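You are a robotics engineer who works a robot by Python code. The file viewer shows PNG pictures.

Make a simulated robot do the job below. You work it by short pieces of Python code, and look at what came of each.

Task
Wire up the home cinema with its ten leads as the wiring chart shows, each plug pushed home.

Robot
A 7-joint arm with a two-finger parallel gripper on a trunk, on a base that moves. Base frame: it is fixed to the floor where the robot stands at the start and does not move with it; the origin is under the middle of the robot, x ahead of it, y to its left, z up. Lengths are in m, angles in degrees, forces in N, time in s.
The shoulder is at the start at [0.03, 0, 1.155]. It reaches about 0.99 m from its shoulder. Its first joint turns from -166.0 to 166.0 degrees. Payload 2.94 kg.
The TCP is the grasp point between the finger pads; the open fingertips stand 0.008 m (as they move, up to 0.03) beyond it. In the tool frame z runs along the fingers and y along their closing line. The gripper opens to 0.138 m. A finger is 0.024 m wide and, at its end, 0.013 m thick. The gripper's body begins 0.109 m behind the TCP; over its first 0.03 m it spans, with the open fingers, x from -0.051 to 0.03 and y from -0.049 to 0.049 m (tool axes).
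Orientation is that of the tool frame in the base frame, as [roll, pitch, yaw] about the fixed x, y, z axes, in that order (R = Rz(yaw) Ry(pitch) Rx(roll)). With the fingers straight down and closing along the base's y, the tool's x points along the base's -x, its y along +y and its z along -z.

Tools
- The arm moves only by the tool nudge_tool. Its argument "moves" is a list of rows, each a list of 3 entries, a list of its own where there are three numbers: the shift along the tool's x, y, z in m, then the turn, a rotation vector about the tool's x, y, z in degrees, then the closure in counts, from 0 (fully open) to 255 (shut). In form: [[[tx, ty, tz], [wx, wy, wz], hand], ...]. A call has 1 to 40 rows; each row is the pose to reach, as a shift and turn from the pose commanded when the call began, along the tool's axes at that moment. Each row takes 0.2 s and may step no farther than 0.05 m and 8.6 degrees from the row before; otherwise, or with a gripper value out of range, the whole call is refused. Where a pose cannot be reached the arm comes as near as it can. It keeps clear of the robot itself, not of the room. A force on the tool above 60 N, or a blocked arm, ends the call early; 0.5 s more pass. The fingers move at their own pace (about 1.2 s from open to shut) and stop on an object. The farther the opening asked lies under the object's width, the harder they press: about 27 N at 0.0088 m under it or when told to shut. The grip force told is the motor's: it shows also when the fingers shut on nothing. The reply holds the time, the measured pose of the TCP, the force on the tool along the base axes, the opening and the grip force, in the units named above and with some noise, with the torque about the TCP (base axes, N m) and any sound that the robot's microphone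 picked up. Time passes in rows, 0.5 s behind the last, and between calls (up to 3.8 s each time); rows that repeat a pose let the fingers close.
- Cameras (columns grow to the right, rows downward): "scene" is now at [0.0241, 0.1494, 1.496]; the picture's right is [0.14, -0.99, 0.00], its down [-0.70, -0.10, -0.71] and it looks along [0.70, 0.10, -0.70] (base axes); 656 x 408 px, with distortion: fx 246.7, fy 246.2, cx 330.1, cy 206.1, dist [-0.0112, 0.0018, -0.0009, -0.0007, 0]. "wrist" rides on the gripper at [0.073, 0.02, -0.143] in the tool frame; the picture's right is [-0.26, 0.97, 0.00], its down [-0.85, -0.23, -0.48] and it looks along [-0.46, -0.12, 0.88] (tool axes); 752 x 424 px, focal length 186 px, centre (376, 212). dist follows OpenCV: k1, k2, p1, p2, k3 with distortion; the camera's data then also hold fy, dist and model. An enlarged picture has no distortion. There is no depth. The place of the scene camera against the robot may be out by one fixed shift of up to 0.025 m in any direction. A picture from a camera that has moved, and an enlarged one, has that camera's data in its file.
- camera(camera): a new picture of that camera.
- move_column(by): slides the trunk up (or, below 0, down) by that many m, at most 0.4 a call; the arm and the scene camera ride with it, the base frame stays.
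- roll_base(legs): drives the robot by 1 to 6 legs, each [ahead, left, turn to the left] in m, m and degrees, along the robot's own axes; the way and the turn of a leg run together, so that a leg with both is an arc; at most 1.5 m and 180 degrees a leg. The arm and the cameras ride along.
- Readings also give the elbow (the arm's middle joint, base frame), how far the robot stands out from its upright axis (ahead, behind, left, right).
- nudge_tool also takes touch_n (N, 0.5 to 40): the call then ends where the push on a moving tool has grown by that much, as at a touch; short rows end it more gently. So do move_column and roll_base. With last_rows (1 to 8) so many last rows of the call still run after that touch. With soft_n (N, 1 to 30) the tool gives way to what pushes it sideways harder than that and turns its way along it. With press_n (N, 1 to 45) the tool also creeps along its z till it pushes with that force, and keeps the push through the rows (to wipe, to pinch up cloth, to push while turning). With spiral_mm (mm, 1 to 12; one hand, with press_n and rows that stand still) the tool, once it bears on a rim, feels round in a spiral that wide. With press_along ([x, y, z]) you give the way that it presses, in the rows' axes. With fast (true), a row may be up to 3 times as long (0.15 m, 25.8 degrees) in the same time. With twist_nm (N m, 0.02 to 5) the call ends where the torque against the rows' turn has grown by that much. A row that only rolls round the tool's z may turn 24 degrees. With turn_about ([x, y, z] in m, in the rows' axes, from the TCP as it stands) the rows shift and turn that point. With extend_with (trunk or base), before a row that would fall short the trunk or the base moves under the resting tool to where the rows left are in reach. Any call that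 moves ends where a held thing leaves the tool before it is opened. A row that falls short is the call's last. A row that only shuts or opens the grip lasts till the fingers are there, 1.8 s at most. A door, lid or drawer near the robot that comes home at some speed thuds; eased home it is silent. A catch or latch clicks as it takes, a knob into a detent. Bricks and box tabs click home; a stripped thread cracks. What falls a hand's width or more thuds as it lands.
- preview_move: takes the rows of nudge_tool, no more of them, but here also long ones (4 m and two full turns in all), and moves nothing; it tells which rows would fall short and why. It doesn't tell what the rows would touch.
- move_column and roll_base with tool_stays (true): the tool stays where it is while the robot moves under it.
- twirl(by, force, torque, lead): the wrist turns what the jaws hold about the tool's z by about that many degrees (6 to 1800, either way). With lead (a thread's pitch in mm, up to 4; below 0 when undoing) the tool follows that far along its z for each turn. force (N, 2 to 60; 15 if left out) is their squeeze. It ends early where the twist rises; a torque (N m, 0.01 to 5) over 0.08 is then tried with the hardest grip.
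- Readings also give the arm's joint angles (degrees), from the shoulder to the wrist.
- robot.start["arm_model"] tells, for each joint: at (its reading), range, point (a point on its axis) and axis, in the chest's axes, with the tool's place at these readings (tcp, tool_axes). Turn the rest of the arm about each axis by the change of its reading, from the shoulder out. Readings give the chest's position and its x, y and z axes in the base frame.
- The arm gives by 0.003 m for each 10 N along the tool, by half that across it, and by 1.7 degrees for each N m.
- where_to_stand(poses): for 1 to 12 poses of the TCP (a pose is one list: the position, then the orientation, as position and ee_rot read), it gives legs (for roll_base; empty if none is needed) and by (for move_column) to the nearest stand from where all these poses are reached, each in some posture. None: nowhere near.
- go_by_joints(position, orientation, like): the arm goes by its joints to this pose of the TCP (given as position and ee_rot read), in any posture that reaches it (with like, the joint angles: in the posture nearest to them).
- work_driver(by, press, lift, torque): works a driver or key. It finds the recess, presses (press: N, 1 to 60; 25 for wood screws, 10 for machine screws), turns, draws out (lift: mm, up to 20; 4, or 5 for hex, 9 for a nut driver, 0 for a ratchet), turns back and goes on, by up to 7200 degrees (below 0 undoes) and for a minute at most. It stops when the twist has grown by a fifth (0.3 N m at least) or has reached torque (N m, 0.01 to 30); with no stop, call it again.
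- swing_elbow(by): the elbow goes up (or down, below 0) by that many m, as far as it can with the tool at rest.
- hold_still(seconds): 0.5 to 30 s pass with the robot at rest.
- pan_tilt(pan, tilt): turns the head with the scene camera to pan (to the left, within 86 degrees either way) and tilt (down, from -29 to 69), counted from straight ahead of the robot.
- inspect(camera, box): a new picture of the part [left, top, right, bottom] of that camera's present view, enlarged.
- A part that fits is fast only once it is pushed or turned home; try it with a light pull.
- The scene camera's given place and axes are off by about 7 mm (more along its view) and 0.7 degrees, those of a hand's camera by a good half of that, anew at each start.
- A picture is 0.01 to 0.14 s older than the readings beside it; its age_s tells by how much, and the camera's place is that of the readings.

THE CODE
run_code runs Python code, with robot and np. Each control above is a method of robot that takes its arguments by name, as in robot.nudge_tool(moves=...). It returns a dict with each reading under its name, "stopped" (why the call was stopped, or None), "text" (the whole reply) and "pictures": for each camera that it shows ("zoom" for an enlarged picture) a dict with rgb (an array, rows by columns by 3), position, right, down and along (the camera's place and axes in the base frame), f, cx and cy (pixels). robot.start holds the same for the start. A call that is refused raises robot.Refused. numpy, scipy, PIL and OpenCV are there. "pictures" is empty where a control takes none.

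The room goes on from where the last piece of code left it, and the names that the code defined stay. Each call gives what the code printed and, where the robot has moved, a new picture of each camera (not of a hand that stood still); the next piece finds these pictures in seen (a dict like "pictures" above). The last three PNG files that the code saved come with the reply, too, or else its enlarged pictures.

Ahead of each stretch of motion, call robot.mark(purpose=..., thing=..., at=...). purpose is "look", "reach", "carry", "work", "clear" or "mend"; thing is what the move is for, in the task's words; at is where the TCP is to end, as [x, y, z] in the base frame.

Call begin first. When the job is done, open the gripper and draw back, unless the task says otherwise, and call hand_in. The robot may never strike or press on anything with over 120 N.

Request:
begin()

```text
The code runs in /workdir/runs/start0.
clock: 0.0
position: [0.4295, -0.0479, 1.1078]
ee_rot: [-180.0, 0.0, 179.9]
force: [0.5, -0.2, -0.5]
torque: [0.0, -0.01, -0.01]
opening: 0.1381
grip_force: 0.2
joint angles: [-10.1, 6.9, -18.1, 110.5, 2.4, 63.0, -9.0]
elbow: [0.1041, 0.0015, 1.5061]
trunk travel left (down, up): [-0.375, 0.079]
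robot x, y, heading: [0.0009, 0.0035, -0.1]
stands out: [0.481, 0.283, 0.283, 0.283]
chest position: [-0.0016, -0.0005, 1.1557]
chest axes: [[1.0, 0.0, 0.0], [0.0, 1.0, 0.0], [0.0, 0.0, 1.0]]
head pan, tilt: [7.9, 44.7]
at 0 s; pictures: scene, wrist
```

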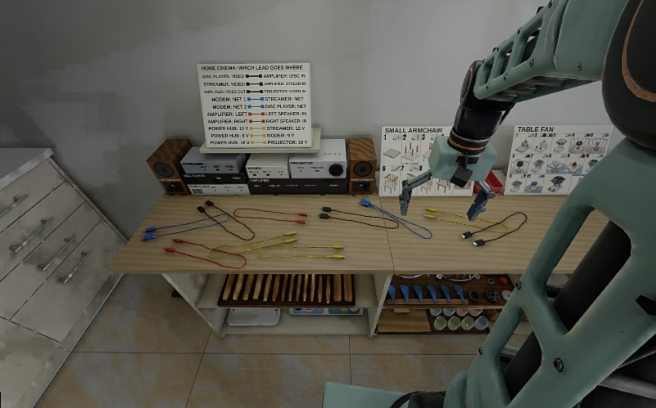

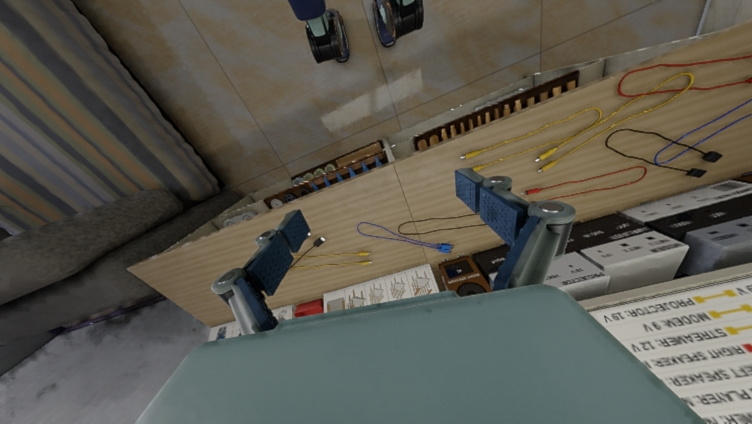

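```python
from PIL import Image
import os, json
print(os.getcwd())
print({k:v for k,v in robot.start.items() if k not in('pictures',)})
for k,p in robot.start['pictures'].items():
    print(k,{a:b for a,b in p.items() if a!='rgb'})
r=robot.inspect(camera='scene',box=[190,55,325,155])
r=robot.inspect(camera='scene',box=[140,130,270,205])
r=robot.inspect(camera='scene',box=[250,130,380,205])
print(r['text'])
print(r['pictures']['zoom']['rgb'].shape)
```

```text
/workdir/runs/start0
{'stopped': None, 'text': 'clock: 0.0\nposition: [0.4295, -0.0479, 1.1078]\nee_rot: [-180.0, 0.0, 179.9]\nforce: [0.5, -0.2, -0.5]\ntorque: [0.0, -0.01, -0.01]\nopening: 0.1381\ngrip_force: 0.2\njoint angles: [-10.1, 6.9, -18.1, 110.5, 2.4, 63.0, -9.0]\nelbow: [0.1041, 0.0015, 1.5061]\ntrunk travel left (down, up): [-0.375, 0.079]\nrobot x, y, heading: [0.0009, 0.0035, -0.1]\nstands out: [0.481, 0.283, 0.283, 0.283]\nchest position: [-0.0016, -0.0005, 1.1557]\nchest axes: [[1.0, 0.0, 0.0], [0.0, 1.0, 0.0], [0.0, 0.0, 1.0]]\nhead pan, tilt: [7.9, 44.7]', 'clock': 0.0, 'position': [0.4295, -0.0479, 1.1078], 'ee_rot': [-180.0, 0.0, 179.9], 'force': [0.5, -0.2, -0.5], 'torque': [0.0, -0.01, -0.01], 'opening': 0.1381, 'grip_force': 0.2, 'joint angles': [-10.1, 6.9, -18.1, 110.5, 2.4, 63.0, -9.0], 'elbow': [0.1041, 0.0015, 1.5061], 'trunk travel left (down, up)': [-0.375, 0.079], 'robot x, y, heading': [0.0009, 0.0035, -0.1], 'stands out': [0.481, 0.283, 0.283, 0.283], 'chest position': [-0.0016, -0.0005, 1.1557], 'chest axes': [[1.0, 0.0, 0.0], [0.0, 1.0, 0.0], [0.0, 0.0, 1.0]], 'head pan, tilt': [7.9, 44.7], 'arm_model': {'at': [-10.11, 6.95, -18.15, 110.46, 2.43, 62.96, -9.02], 'range': [[-164.0, 164.0], [-84.0, 118.0], [-147.0, 147.0], [2.0, 147.0], [-164.0, 164.0], [-115.0, 115.0], [-172.0, 172.0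]], 'point': [[0.03, 0.0, -0.14], [0.03, 0.0, 0.0], [0.0429, 0.0023, 0.1072], [0.1065, 0.0028, 0.3534], [0.2206, -0.0138, 0.3329], [0.43, -0.047, 0.2247], [0.43, -0.047, 0.1547]], 'axis': [[0.0, 0.0, -1.0], [-0.1756, 0.9845, 0.0], [0.1191, 0.0212, 0.9927], [0.1375, 0.9898, -0.0377], [0.8797, -0.1395, -0.4546], [0.1567, 0.9876, 0.0001], [0.0, 0.0001, -1.0]], 'slides': [False, False, False, False, False, False, False], 'tcp': [0.43, -0.047, -0.0473], 'tool_axes': [[-1.0, 0.0, 0.0], [0.0, 1.0, 0.0001], [0.0, 0.0001, -1.0]]}}
scene {'position': array([0.0241, 0.1494, 1.496 ]), 'right': array([ 0.1371, -0.9906,  0.    ]), 'down': array([-0.6964, -0.0964, -0.7112]), 'along': array([ 0.7045,  0.0975, -0.703 ]), 'f': 246.7, 'cx': 330.1, 'cy': 206.1, 'fy': 246.2, 'dist': array([-0.0112,  0.0018, -0.0009, -0.0007,  0.    ]), 'model': 'radial', 'age_s': 0.05}
wrist {'position': array([ 0.3576, -0.0271,  1.2491]), 'right': array([ 2.626e-01,  9.649e-01, -1.000e-04]), 'down': array([ 0.8491, -0.231 ,  0.4751]), 'along': array([ 0.4584, -0.1248, -0.8799]), 'f': 185.7, 'cx': 376.0, 'cy': 212.0, 'age_s': 0.023}
5.04 times; it has an f, cx and cy of its own
(412, 656, 3)
at 0 s; pictures: 002_zoom.png, 003_zoom.png, 004_zoom.png
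```

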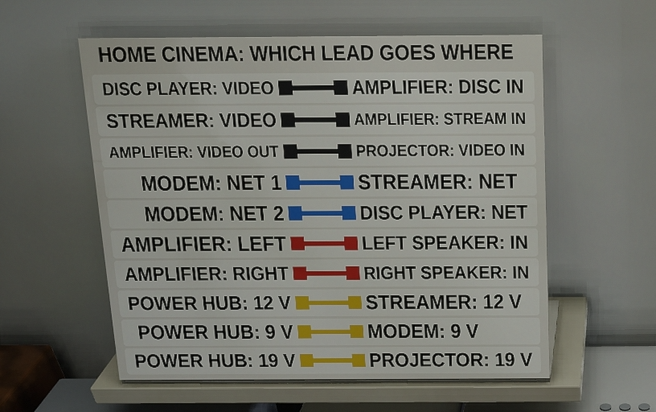

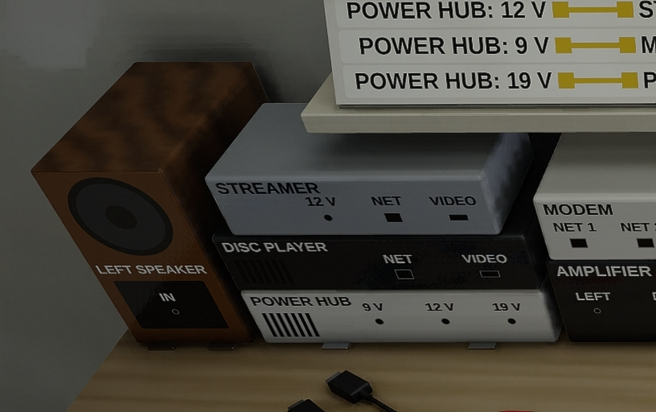

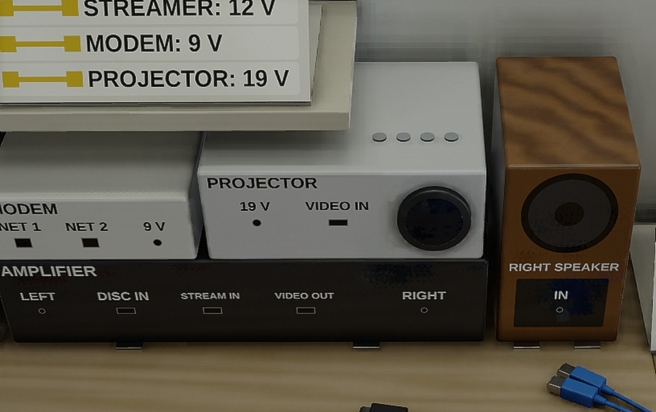

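```python
for b in ([120,190,260,280],[230,190,370,280],[340,180,540,270]):
    r=robot.inspect(camera='scene',box=b)
    z=r['pictures']['zoom']; print({a:v for a,v in z.items() if a!='rgb'}, z['rgb'].shape)
print(os.listdir('.'))
```

```text
{'position': array([0.0241, 0.1494, 1.496 ]), 'right': array([ 0.1371, -0.9906,  0.    ]), 'down': array([-0.6964, -0.0964, -0.7112]), 'along': array([ 0.7045,  0.0975, -0.703 ]), 'f': 1117.0, 'cx': 965.6, 'cy': 72.8, 'age_s': 0.05} (412, 656, 3)
{'position': array([0.0241, 0.1494, 1.496 ]), 'right': array([ 0.1371, -0.9906,  0.    ]), 'down': array([-0.6964, -0.0964, -0.7112]), 'along': array([ 0.7045,  0.0975, -0.703 ]), 'f': 1123.2, 'cx': 465.3, 'cy': 73.1, 'age_s': 0.05} (412, 656, 3)
{'position': array([0.0241, 0.1494, 1.496 ]), 'right': array([ 0.1371, -0.9906,  0.    ]), 'down': array([-0.6964, -0.0964, -0.7112]), 'along': array([ 0.7045,  0.0975, -0.703 ]), 'f': 800.9, 'cx': -32.3, 'cy': 143.1, 'age_s': 0.05} (412, 656, 3)
['now.json', '.link', '.new', '.mark', '.shown', 'printed.txt', 'pics']
at 0 s; pictures: 005_zoom.png, 006_zoom.png, 007_zoom.png
```

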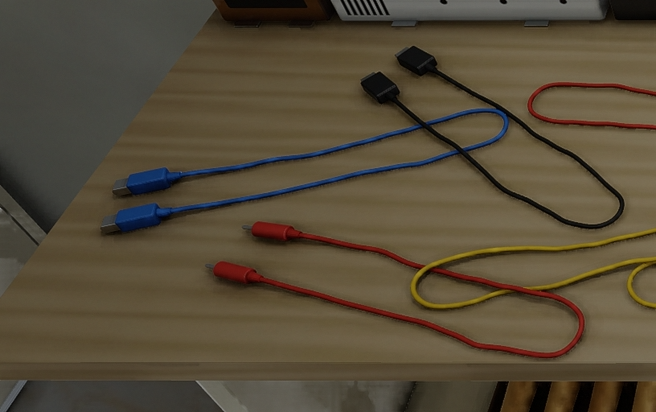

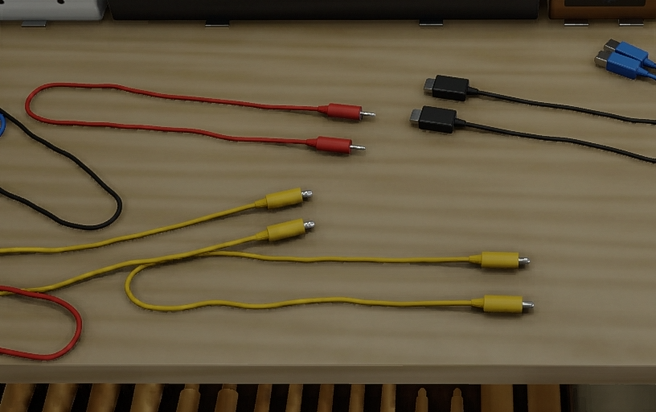

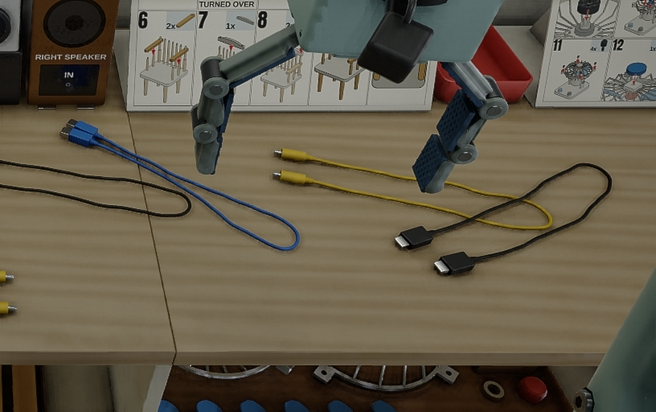

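```python
import cv2
from scipy.spatial.transform import Rotation as Rot
print(os.listdir('pics'))
def ray(p,u,v):
    if 'dist' in p:
        K=np.array([[p['f'],0,p['cx']],[0,p['fy'],p['cy']],[0,0,1]])
        x,y=cv2.undistortPoints(np.array([[[u,v]]],float),K,np.array(p['dist'])).ravel()
    else:
        x=(u-p['cx'])/p['f']; y=(v-p['cy'])/p['f']
    d=np.array(p['right'])*x+np.array(p['down'])*y+np.array(p['along'])
    return np.array(p['position'],float), d/np.linalg.norm(d)
def proj(p,X):
    d=np.array(X,float)-p['position']
    x=d@p['right']/(d@p['along']); y=d@p['down']/(d@p['along'])
    if 'dist' in p:
        k1,k2,p1,p2,k3=p['dist']; r2=x*x+y*y; s=1+k1*r2+k2*r2*r2+k3*r2**3
        x,y=x*s+2*p1*x*y+p2*(r2+2*x*x), y*s+p1*(r2+2*y*y)+2*p2*x*y
        return np.array([p['f']*x+p['cx'],p['fy']*y+p['cy']])
    return np.array([p['f']*x+p['cx'],p['f']*y+p['cy']])
def tri(rays):
    A=np.zeros((3,3));b=np.zeros(3)
    for o,d in rays:
        M=np.eye(3)-np.outer(d,d);A+=M;b+=M@o
    X=np.linalg.solve(A,b)
    return X,[float(np.linalg.norm(np.cross(X-o,d))) for o,d in rays]
def onz(p,u,v,z):
    o,d=ray(p,u,v); return o+d*(z-o[2])/d[2]
def zoom(cam,box):
    return robot.inspect(camera=cam,box=[int(round(b)) for b in box])['pictures']['zoom']
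np.set_printoptions(precision=4,suppress=True,linewidth=150)
W1=zoom('wrist',[440,130,580,210])
W2=zoom('wrist',[280,210,480,290])
W3=zoom('wrist',[600,110,752,200])
```

```text
['001_scene.png', '007_zoom.json', '004_zoom.png', '000_scene.png', '003_zoom.json', '005_zoom.png', '002_zoom.json', '000_wrist.json', '000_scene.json', '001_wrist.json', '007_zoom.png', '001_wrist.png', '000_wrist.png', '006_zoom.json', '006_zoom.png', '004_zoom.json', '003_zoom.png', '002_zoom.png', '005_zoom.json', '001_scene.json']
at 0 s; pictures: 008_zoom.png, 009_zoom.png, 010_zoom.png
```

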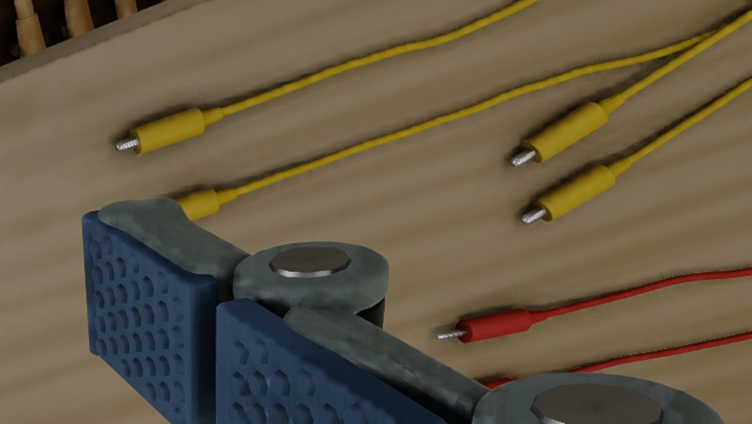

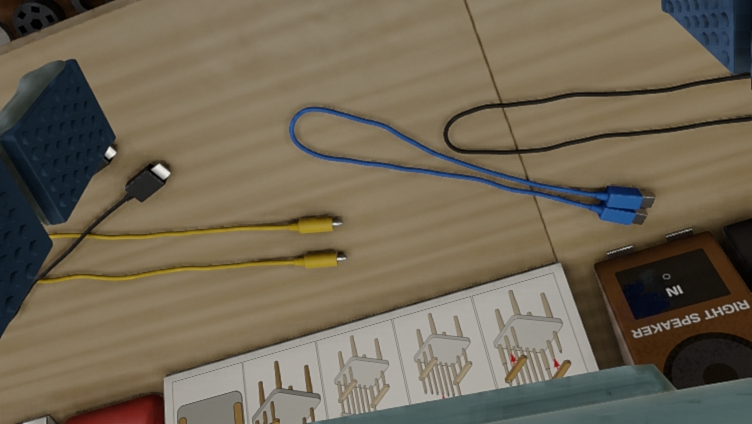

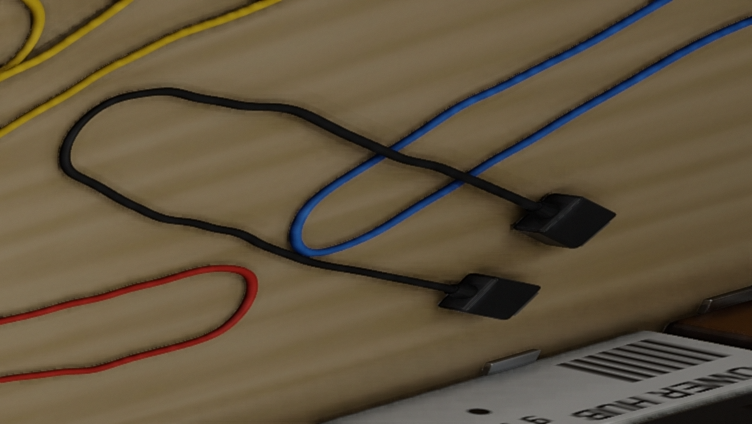

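```python
def load(name):
    j=json.load(open(f'pics/{name}.json'))
    p={k:(np.array(v) if isinstance(v,list) else v) for k,v in j.items()}
    p['rgb']=np.array(Image.open(f'pics/{name}.png').convert('RGB'))
    return p
print(json.load(open('pics/006_zoom.json')))
S5,S6,S7=load('005_zoom'),load('006_zoom'),load('007_zoom')
for n,a,b in [('y1',(S6,533,306),(W1,117,147)),('y2',(S6,313,224),(W1,513,162)),('y3',(S6,311,192),(W1,523,220)),('r',(S6,365,150),(W1,438,336)),
  ('yR1',(S7,274,152),(W2,346,258)),('yR2',(S7,273,176),(W2,341,221)),('hdmi',(S7,412,238),(W2,147,183)),('hd2',(S5,380,87),(W3,567,220)),('hd3',(S5,417,60),(W3,493,297))]:
    print(n,tri([ray(*a),ray(*b)]))
```

```text
{'position': [0.0241, 0.1494, 1.496], 'right': [0.1371, -0.9906, 0.0], 'down': [-0.6964, -0.0964, -0.7112], 'along': [0.7045, 0.0975, -0.703], 'f': 1123.2, 'cx': 465.3, 'cy': 73.1, 'age_s': 0.05}
y1 (array([0.5218, 0.1637, 0.7483]), [0.0020785180492979157, 0.0020785180492979174])
y2 (array([0.5806, 0.3551, 0.7463]), [0.00034113943493426435, 0.0003411394349340974])
y3 (array([0.6145, 0.365 , 0.7453]), [0.00016744295471463793, 0.00016744295471445968])
r (array([0.6729, 0.3302, 0.7415]), [0.0015323691389970554, 0.0015323691389970346])
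yR1 (array([ 0.8956, -0.1853,  0.6631]), [0.0064419291064229415, 0.006441929106423077])
yR2 (array([ 0.8221, -0.1687,  0.688 ]), [0.006761237775680006, 0.006761237775679896])
hdmi (array([ 0.6432, -0.271 ,  0.8017]), [0.01007442547900128, 0.010074425479001224])
hd2 (array([0.6891, 0.8034, 0.744 ]), [0.004817294301347831, 0.004817294301347777])
hd3 (array([0.7303, 0.7875, 0.7431]), [0.005347933673400728, 0.005347933673400675])
at 0 s; pictures: none, as the robot has not moved
```

```python
def projN(p,X):
    d=X-np.array(p['position'])
    z=d@p['along']; x=d@p['right']/z; y=d@p['down']/z
    if 'dist' in p:
        k1,k2,p1,p2,k3=p['dist']; r2=x*x+y*y; s=1+k1*r2+k2*r2*r2+k3*r2**3
        x,y=x*s+2*p1*x*y+p2*(r2+2*x*x), y*s+p1*(r2+2*y*y)+2*p2*x*y
        return p['f']*x+p['cx'],p['fy']*y+p['cy'],z
    return p['f']*x+p['cx'],p['f']*y+p['cy'],z
def warp(pics,X):
    out=np.zeros(X.shape[:2]+(3,),np.uint8)
    for p in pics:
        u,v,z=projN(p,X); h,w=p['rgb'].shape[:2]
        m=(z>0)&(u>=0)&(v>=0)&(u<=w-1)&(v<=h-1)
        im=cv2.remap(np.ascontiguousarray(p['rgb']),u.astype(np.float32),v.astype(np.float32),cv2.INTER_CUBIC)
        out[m]=im[m]
    return out
def topmap(pics,x0,x1,y0,y1,z,res=0.001,grid=0.05,name='top.png',gain=1.5):
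    xs=np.arange(x1,x0,-res); ys=np.arange(y1,y0,-res)
    X=np.stack(np.broadcast_arrays(xs[:,None],ys[None,:],z),-1).astype(float)
    im=warp(pics,X); im=np.clip(im*gain,0,255).astype(np.uint8)
    if grid:
        for x in np.arange(np.ceil(x0/grid)*grid,x1,grid):
            r=int(round((x1-x)/res)); cv2.line(im,(0,r),(8,r),(255,255,255),1); cv2.putText(im,'%.2f'%x,(10,r+4),0,0.35,(255,255,255),1)
            for y in np.arange(np.ceil(y0/grid)*grid,y1,grid):
                cv2.drawMarker(im,(int(round((y1-y)/res)),r),(255,255,255),0,4,1)
        for y in np.arange(np.ceil(y0/grid)*grid,y1,grid):
            c=int(round((y1-y)/res)); cv2.putText(im,'%.2f'%y,(c-14,12),0,0.35,(255,255,255),1)
    Image.fromarray(im).save(name); return im
def tiles(cam,x0,y0,x1,y1,w=110,h=68):
    out=[]
    nx=int(np.ceil((x1-x0)/(w-6))); ny=int(np.ceil((y1-y0)/(h-6)))
    for a in np.linspace(x0,x1-w,max(nx,1)):
        for b in np.linspace(y0,y1-h,max(ny,1)):
            out.append(zoom(cam,[a,b,a+w,b+h]))
    return out
T0=tiles('scene',105,130,560,285)
im=topmap(T0,0.42,1.0,0.1,1.0,0.745,name='topL.png')
im=topmap(T0,0.42,1.0,-0.7,0.2,0.745,name='topR.png')
```

```text
at 0 s; pictures: topL.png, topR.png
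```

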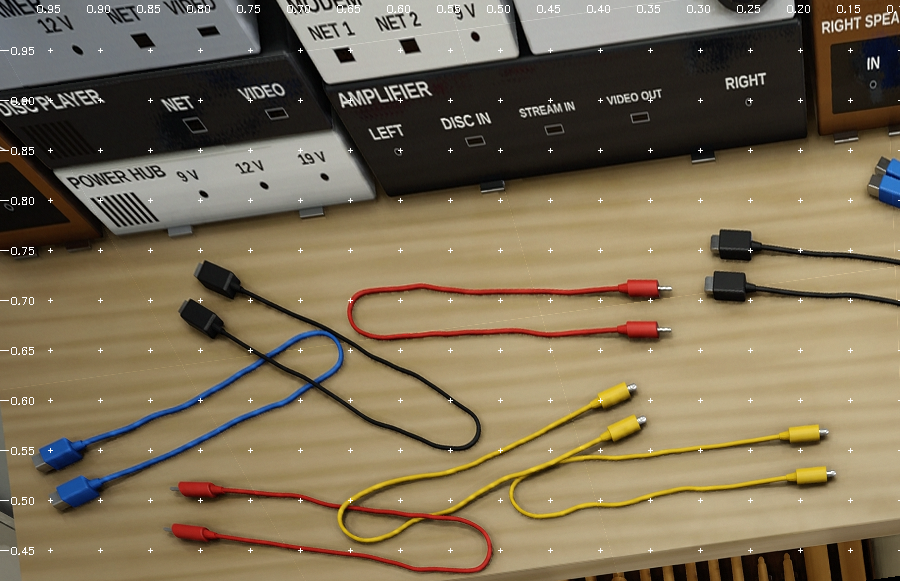

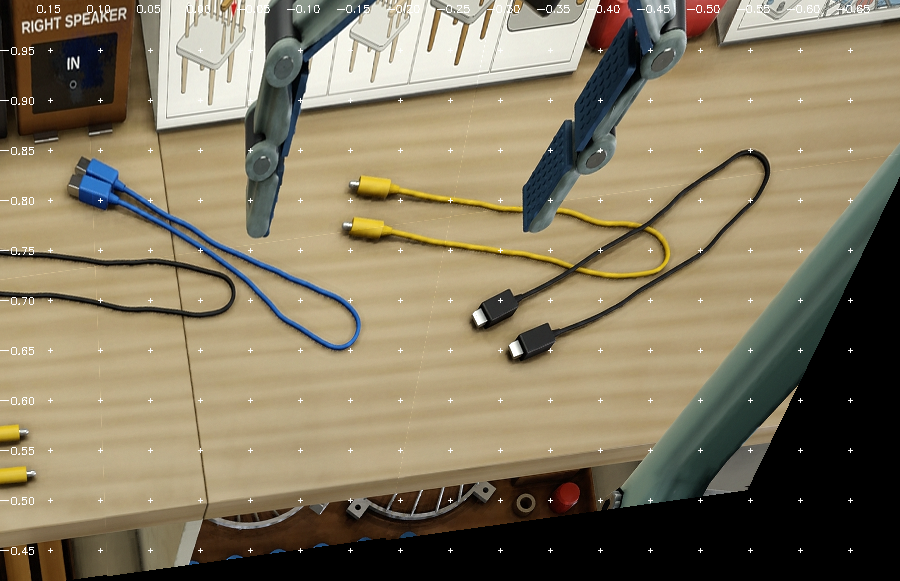

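```python
ZT=0.738
S3,S4=load('003_zoom'),load('004_zoom')
pts=[onz(S3,268,343,ZT),onz(S3,555,343,ZT),onz(S4,14,342,ZT),onz(S4,483,342,ZT),onz(S4,500,342,ZT),onz(S4,618,341,ZT),onz(S3,137,343,ZT)]
pts=np.array(pts);print(pts)
c=pts.mean(0);u,s,vt=np.linalg.svd(pts-c);t=vt[0]*np.sign(vt[0][1]);print(c,t,np.degrees(np.arctan2(-t[0],t[1])))
n=np.array([t[1],-t[0],0])
def onplane(p,u,v,c,n):
    o,d=ray(p,u,v); return o+d*((c-o)@n)/(d@n)
ports0={'LS':(S3,176,312),'hub9':(S3,379,321),'hub12':(S3,445,321),'hub19':(S3,512,321),'dNET':(S3,404,274),'dVID':(S3,489,274),'s12':(S3,328,217),'sNET':(S3,393,217),'sVID':(S3,458,217),
'aL':(S4,42,311),'aDISC':(S4,126,311),'aSTR':(S4,212,311),'aOUT':(S4,305,311),'aR':(S4,424,310),'mN1':(S4,23,243),'mN2':(S4,90,242),'m9':(S4,157,242),'p19':(S4,257,223),'pVID':(S4,338,222),'RS':(S4,559,310)}
P0={}
for k,a in ports0.items():
    X=onplane(*a,c,n);P0[k]=X;print(k,X,'s %.3f h %.3f'%((X-c)@t,X[2]-ZT))
ss=np.arange(0.55,-0.55,-0.001);hs=np.arange(0.30,-0.02,-0.001)
X=c+ss[None,:,None]*t+hs[:,None,None]*np.array([0,0,1.])
im=warp(T0,X);Image.fromarray(np.clip(im*1.6,0,255).astype(np.uint8)).save('front.png')
a=zoom('scene',[160,230,260,275]); b=zoom('scene',[205,225,305,270])
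Image.fromarray(np.clip(np.vstack([a['rgb'],b['rgb']])*1.6,0,255).astype(np.uint8)).save('cross.png')
```

```text
[[0.7706 0.889  0.738 ]
 [0.8066 0.629  0.738 ]
 [0.8104 0.6167 0.738 ]
 [0.8689 0.1936 0.738 ]
 [0.871  0.1783 0.738 ]
 [0.8871 0.0718 0.738 ]
 [0.7542 1.0077 0.738 ]]
[0.8241 0.5123 0.738 ] [-0.1402  0.9901  0.    ] 8.058825884823772
LS [0.7613 0.956  0.7753] s 0.448 h 0.037
hub9 [0.7862 0.7802 0.7642] s 0.271 h 0.026
hub12 [0.7945 0.7215 0.764 ] s 0.211 h 0.026
hub19 [0.803  0.6618 0.7639] s 0.151 h 0.026
dNET [0.7917 0.7411 0.8181] s 0.231 h 0.080
dVID [0.8021 0.6681 0.8179] s 0.157 h 0.080
s12 [0.7855 0.785  0.879 ] s 0.275 h 0.141
sNET [0.7931 0.7313 0.8789] s 0.221 h 0.141
sVID [0.8007 0.6777 0.8788] s 0.167 h 0.141
aL [0.8141 0.5835 0.7758] s 0.072 h 0.038
aDISC [0.8245 0.5096 0.7756] s -0.003 h 0.038
aSTR [0.8352 0.4339 0.7754] s -0.079 h 0.037
aOUT [0.8468 0.3521 0.7752] s -0.162 h 0.037
aR [0.8617 0.2473 0.7761] s -0.268 h 0.038
mN1 [0.814  0.5841 0.8513] s 0.072 h 0.113
mN2 [0.8219 0.5278 0.8523] s 0.016 h 0.114
m9 [0.8299 0.4718 0.8521] s -0.041 h 0.114
p19 [0.842  0.3864 0.8717] s -0.127 h 0.134
pVID [0.8514 0.3194 0.8726] s -0.195 h 0.135
RS [0.8785 0.1283 0.7758] s -0.388 h 0.038
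at 0 s; pictures: front.png, cross.png
```

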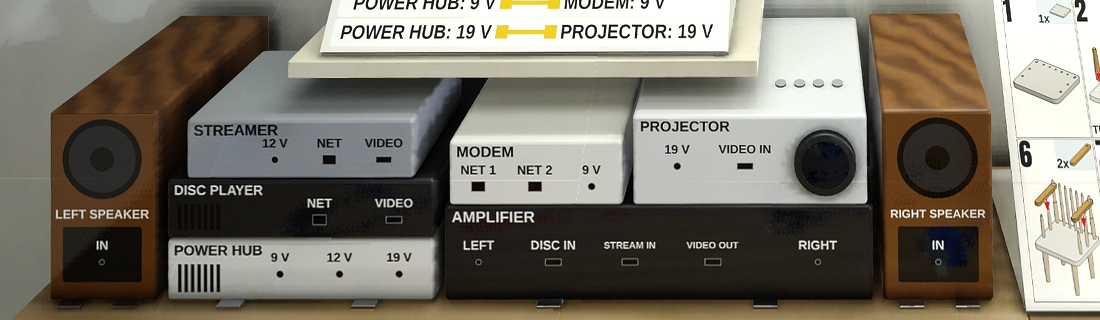

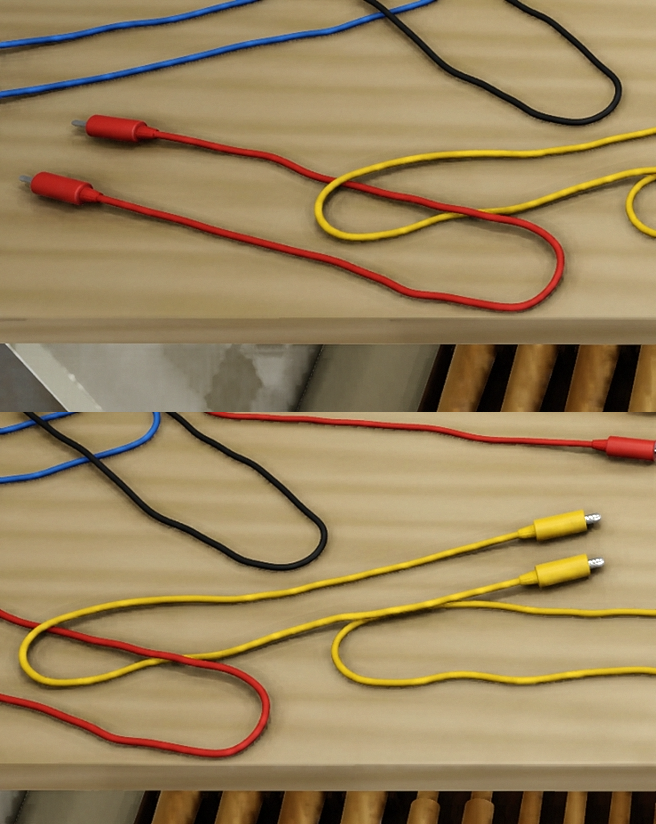

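```python
def sheet(pics,name,cols=2,gain=1.5,scale=1.0):
    ims=[np.clip((p['rgb'] if isinstance(p,dict) else p)*gain,0,255).astype(np.uint8) for p in pics]
    h=max(i.shape[0] for i in ims);w=max(i.shape[1] for i in ims)
    rows=(len(ims)+cols-1)//cols
    out=np.zeros((rows*h,cols*w,3),np.uint8)
    for k,i in enumerate(ims): out[(k//cols)*h:(k//cols)*h+i.shape[0],(k%cols)*w:(k%cols)*w+i.shape[1]]=i
    if scale!=1: out=cv2.resize(out,None,fx=scale,fy=scale,interpolation=cv2.INTER_CUBIC)
    Image.fromarray(out).save(name)
def zat(cam,base,X,w):
    u,v=proj(base,X); h=w*base['rgb'].shape[0]/base['rgb'].shape[1]
    return zoom(cam,[u-w/2,v-h/2,u+w/2,v+h/2])
sc=robot.start['pictures']['scene']; wr=robot.start['pictures']['wrist']
zs=[zat('scene',sc,[0.82,0.10,0.745],40),zoom('wrist',[425,235,465,258]),zat('scene',sc,[0.735,0.27,0.745],40),zat('scene',sc,[0.675,-0.31,0.745],40),zat('scene',sc,[0.525,0.93,0.745],45),zat('scene',sc,[0.69,0.35,0.745],40)]
print([z['f'] for z in zs])
sheet(zs,'plugs.png')
zs=[zat('scene',sc,P0[k],40) for k in ('mN2','aDISC','dNET','pVID')]
sheet(zs,'ports.png',gain=2)
```

```text
[3864.5, 2971.9, 3864.5, 3864.5, 3544.7, 3864.5]
at 0 s; pictures: plugs.png, ports.png
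```

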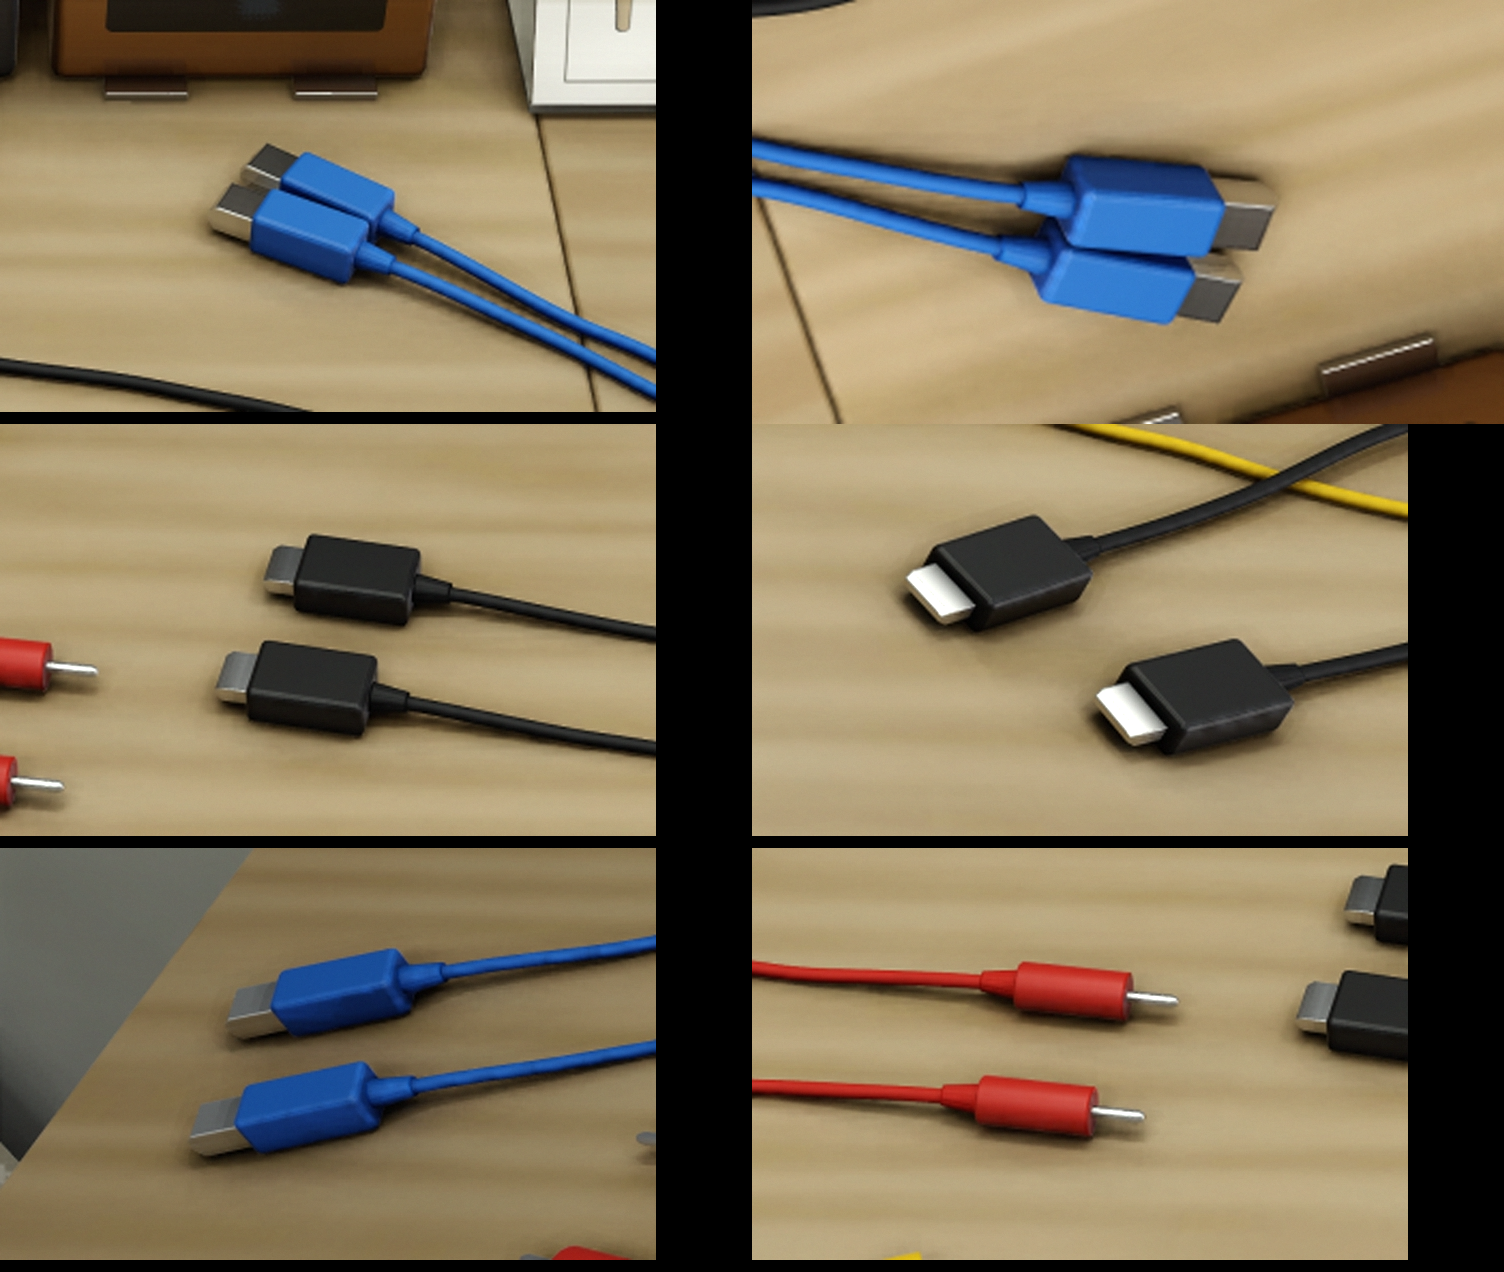

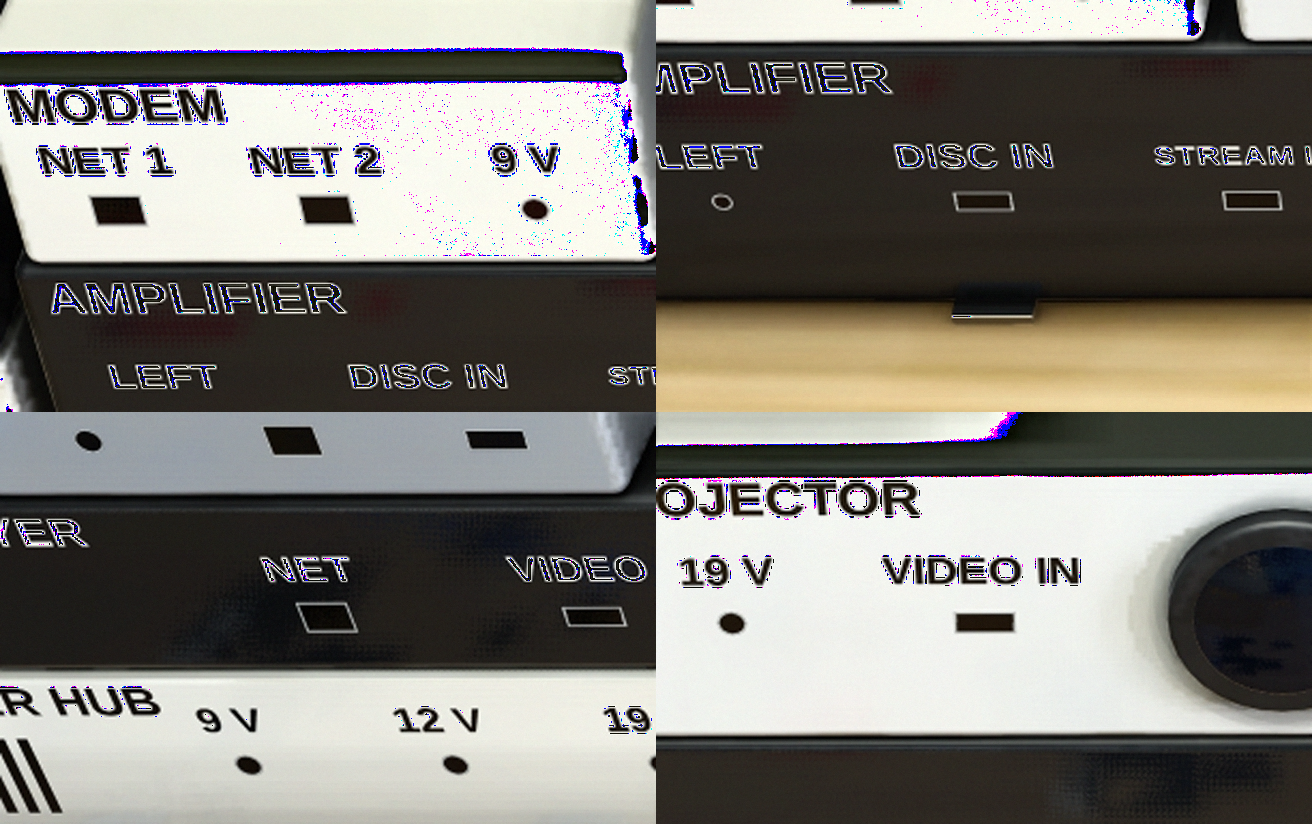

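```python
def sheet(pics,name,cols=2,gain=1.5,scale=1.0):
    ims=[np.clip((p['rgb'] if isinstance(p,dict) else p).astype(float)*gain,0,255).astype(np.uint8) for p in pics]
    h=max(i.shape[0] for i in ims);w=max(i.shape[1] for i in ims)
    rows=(len(ims)+cols-1)//cols
    out=np.zeros((rows*h,cols*w,3),np.uint8)
    for k,i in enumerate(ims): out[(k//cols)*h:(k//cols)*h+i.shape[0],(k%cols)*w:(k%cols)*w+i.shape[1]]=i
    if scale!=1: out=cv2.resize(out,None,fx=scale,fy=scale,interpolation=cv2.INTER_CUBIC)
    Image.fromarray(out).save(name)
EZ=np.array([0,0,1.])
def F(s,d,h=0): return np.array([c[0],c[1],ZT])+s*t-d*n+h*EZ
def toF(X):
    e=np.array(X)-np.array([c[0],c[1],ZT]); return np.array([e@t,-e@n,e[2]])
def Rtool(yaw,th):
    a=np.radians(yaw);b=np.radians(th);u=np.array([np.cos(a),np.sin(a),0])
    z=u*np.sin(b)-EZ*np.cos(b);x=-u*np.cos(b)-EZ*np.sin(b)
    return np.stack([x,np.cross(z,x),z],1)
def eul(R): return [float(v) for v in Rot.from_matrix(R).as_euler('xyz',degrees=True)]
def Rof(r): return Rot.from_euler('xyz',r['ee_rot'],degrees=True).as_matrix()
def L(v): return [round(float(x),5) for x in v]
W0=tiles('wrist',430,170,752,330,w=125,h=70)
st=F(0.08,0.76);print(st)
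robot.mark(purpose='reach',thing='yellow lead',at=L([st[0]+0.43*n[0]+0.048*n[1],st[1]+0.43*n[1]-0.048*n[0],1.108]))
last=robot.roll_base(legs=[[float(st[0]),float(st[1]),8.0]])
print(last['text'])
```

```text
[0.0604 0.485  0.738 ]
clock: 4.9
position: [0.4589, 0.4986, 1.1076]
ee_rot: [-179.9, 0.0, -172.2]
force: [-0.8, -0.8, 0.2]
torque: [0.04, -0.01, -0.01]
opening: 0.1381
grip_force: 0.1
joint angles: [-10.1, 6.9, -18.1, 110.5, 2.4, 63.0, -9.0]
elbow: [0.1329, 0.503, 1.5125]
trunk travel left (down, up): [-0.375, 0.079]
robot x, y, heading: [0.0265, 0.4856, 7.8]
stands out: [0.481, 0.283, 0.283, 0.283]
chest position: [0.0269, 0.4852, 1.1537]
chest axes: [[0.9905, 0.1376, 0.0], [-0.1376, 0.9905, 0.0002], [0.0001, -0.0002, 1.0]]
head pan, tilt: [7.9, 44.7]
at 5 s; pictures: scene, wrist, 044_zoom.png, 045_zoom.png, 046_zoom.png
```

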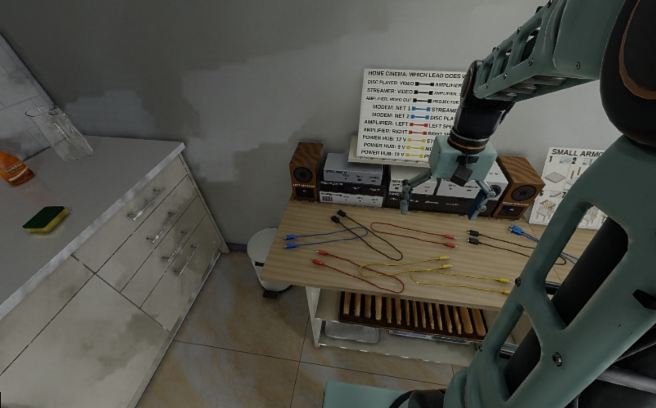

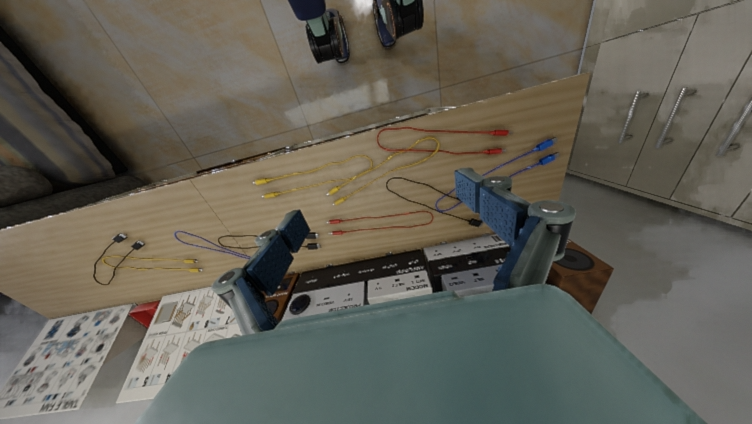

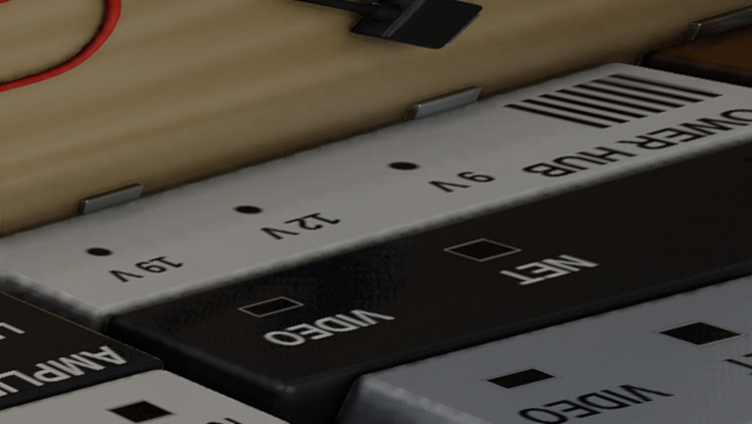

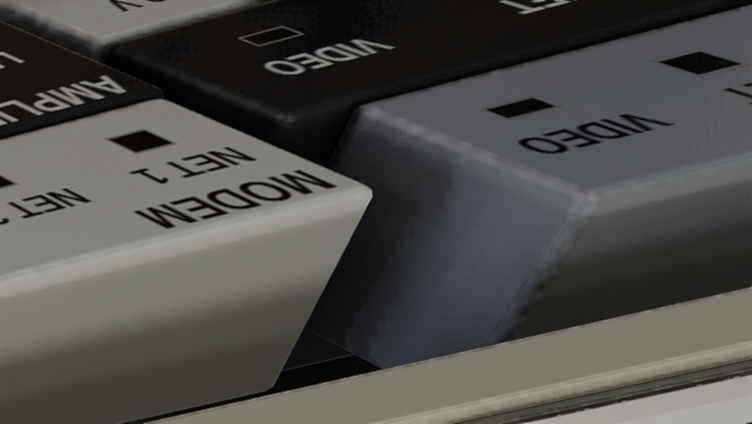

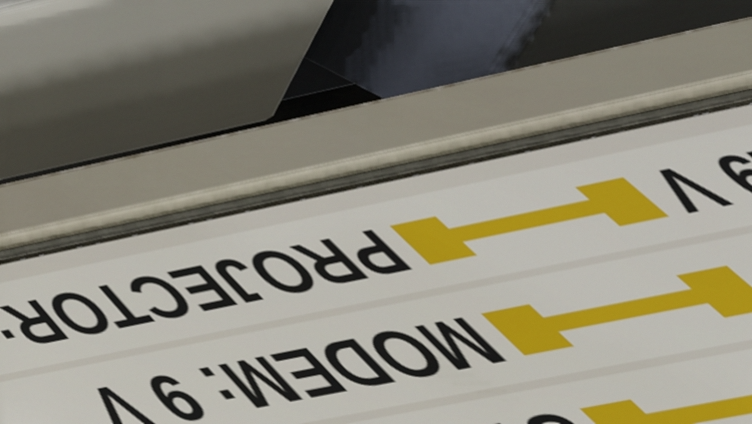

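```python
T1=tiles('scene',275,150,590,305)
W1t=tiles('wrist',225,120,570,310,w=125,h=70)
def patch(pics,X0,e1,e2,hw,hh,res):
    a=np.arange(-hw,hw+res/2,res);b=np.arange(-hh,hh+res/2,res)
    X=X0+a[None,:,None]*e1+b[:,None,None]*e2
    def score(p):
        u,v,z=projN(p,X0);h,w=p['rgb'].shape[:2]
        return min(u,w-u,v,h-v) if z>0 else -1e9
    return warp(sorted(pics,key=score),X)
def fpatch(pics,X0,hw=0.02,hh=0.015,res=0.0002): return patch(pics,X0,-t,-EZ,hw,hh,res)
ims=[]
for nm,V in (('T0',T0),('T1',T1),('W0',W0),('W1',W1t)):
    ss=np.arange(0.55,-0.5,-0.001);hs=np.arange(0.19,-0.02,-0.001)
    X=F(0,0)+ss[None,:,None]*t+hs[:,None,None]*EZ
    ims.append(warp(V,X))
sheet(ims,'front.png',cols=1)
```

```text
at 5 s; pictures: front.png
```

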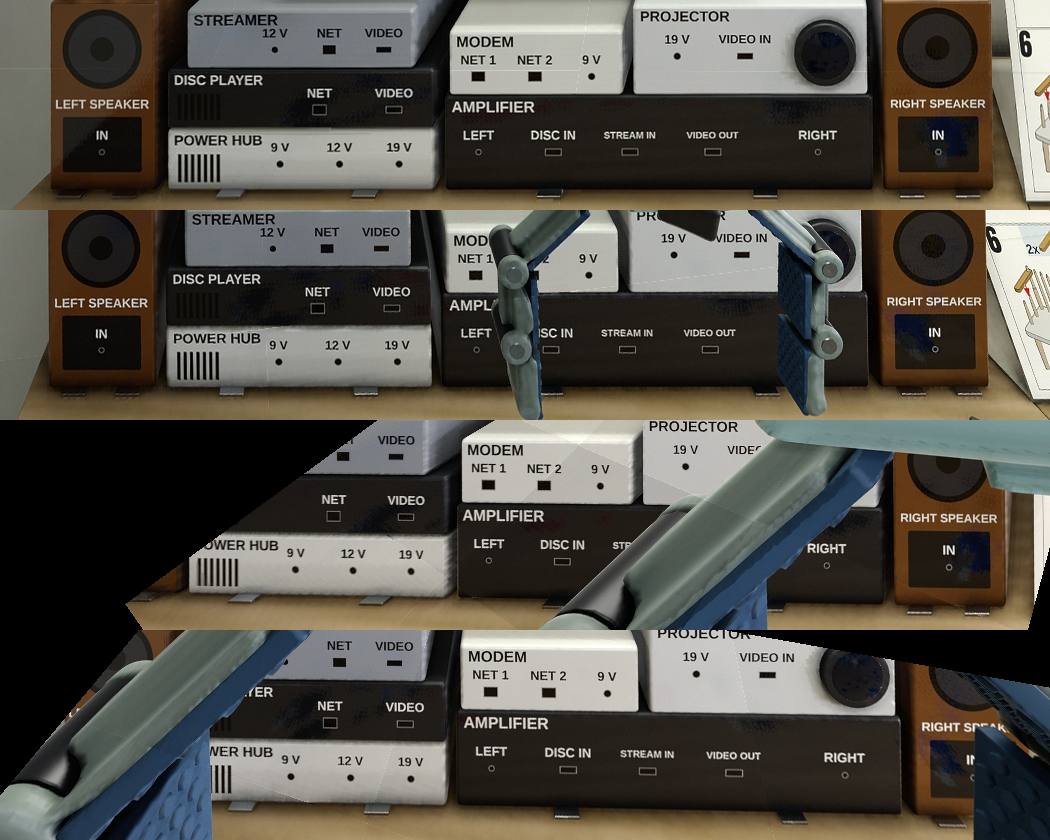

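```python
ptype={k:('rca' if k in('LS','RS','aL','aR') else 'dc' if k in('hub9','hub12','hub19','s12','m9','p19') else 'net' if k in('dNET','sNET','mN1','mN2') else 'hdmi') for k in P0}
pdark={k:(k[0] in 'ad' or k in('LS','RS')) for k in P0}
ims=[fpatch(T0,P0[k],0.012,0.01,0.0001) for k in P0]
sheet(ims,'pp.png',cols=5,gain=1.6)
```

```text
at 5 s; pictures: pp.png
```

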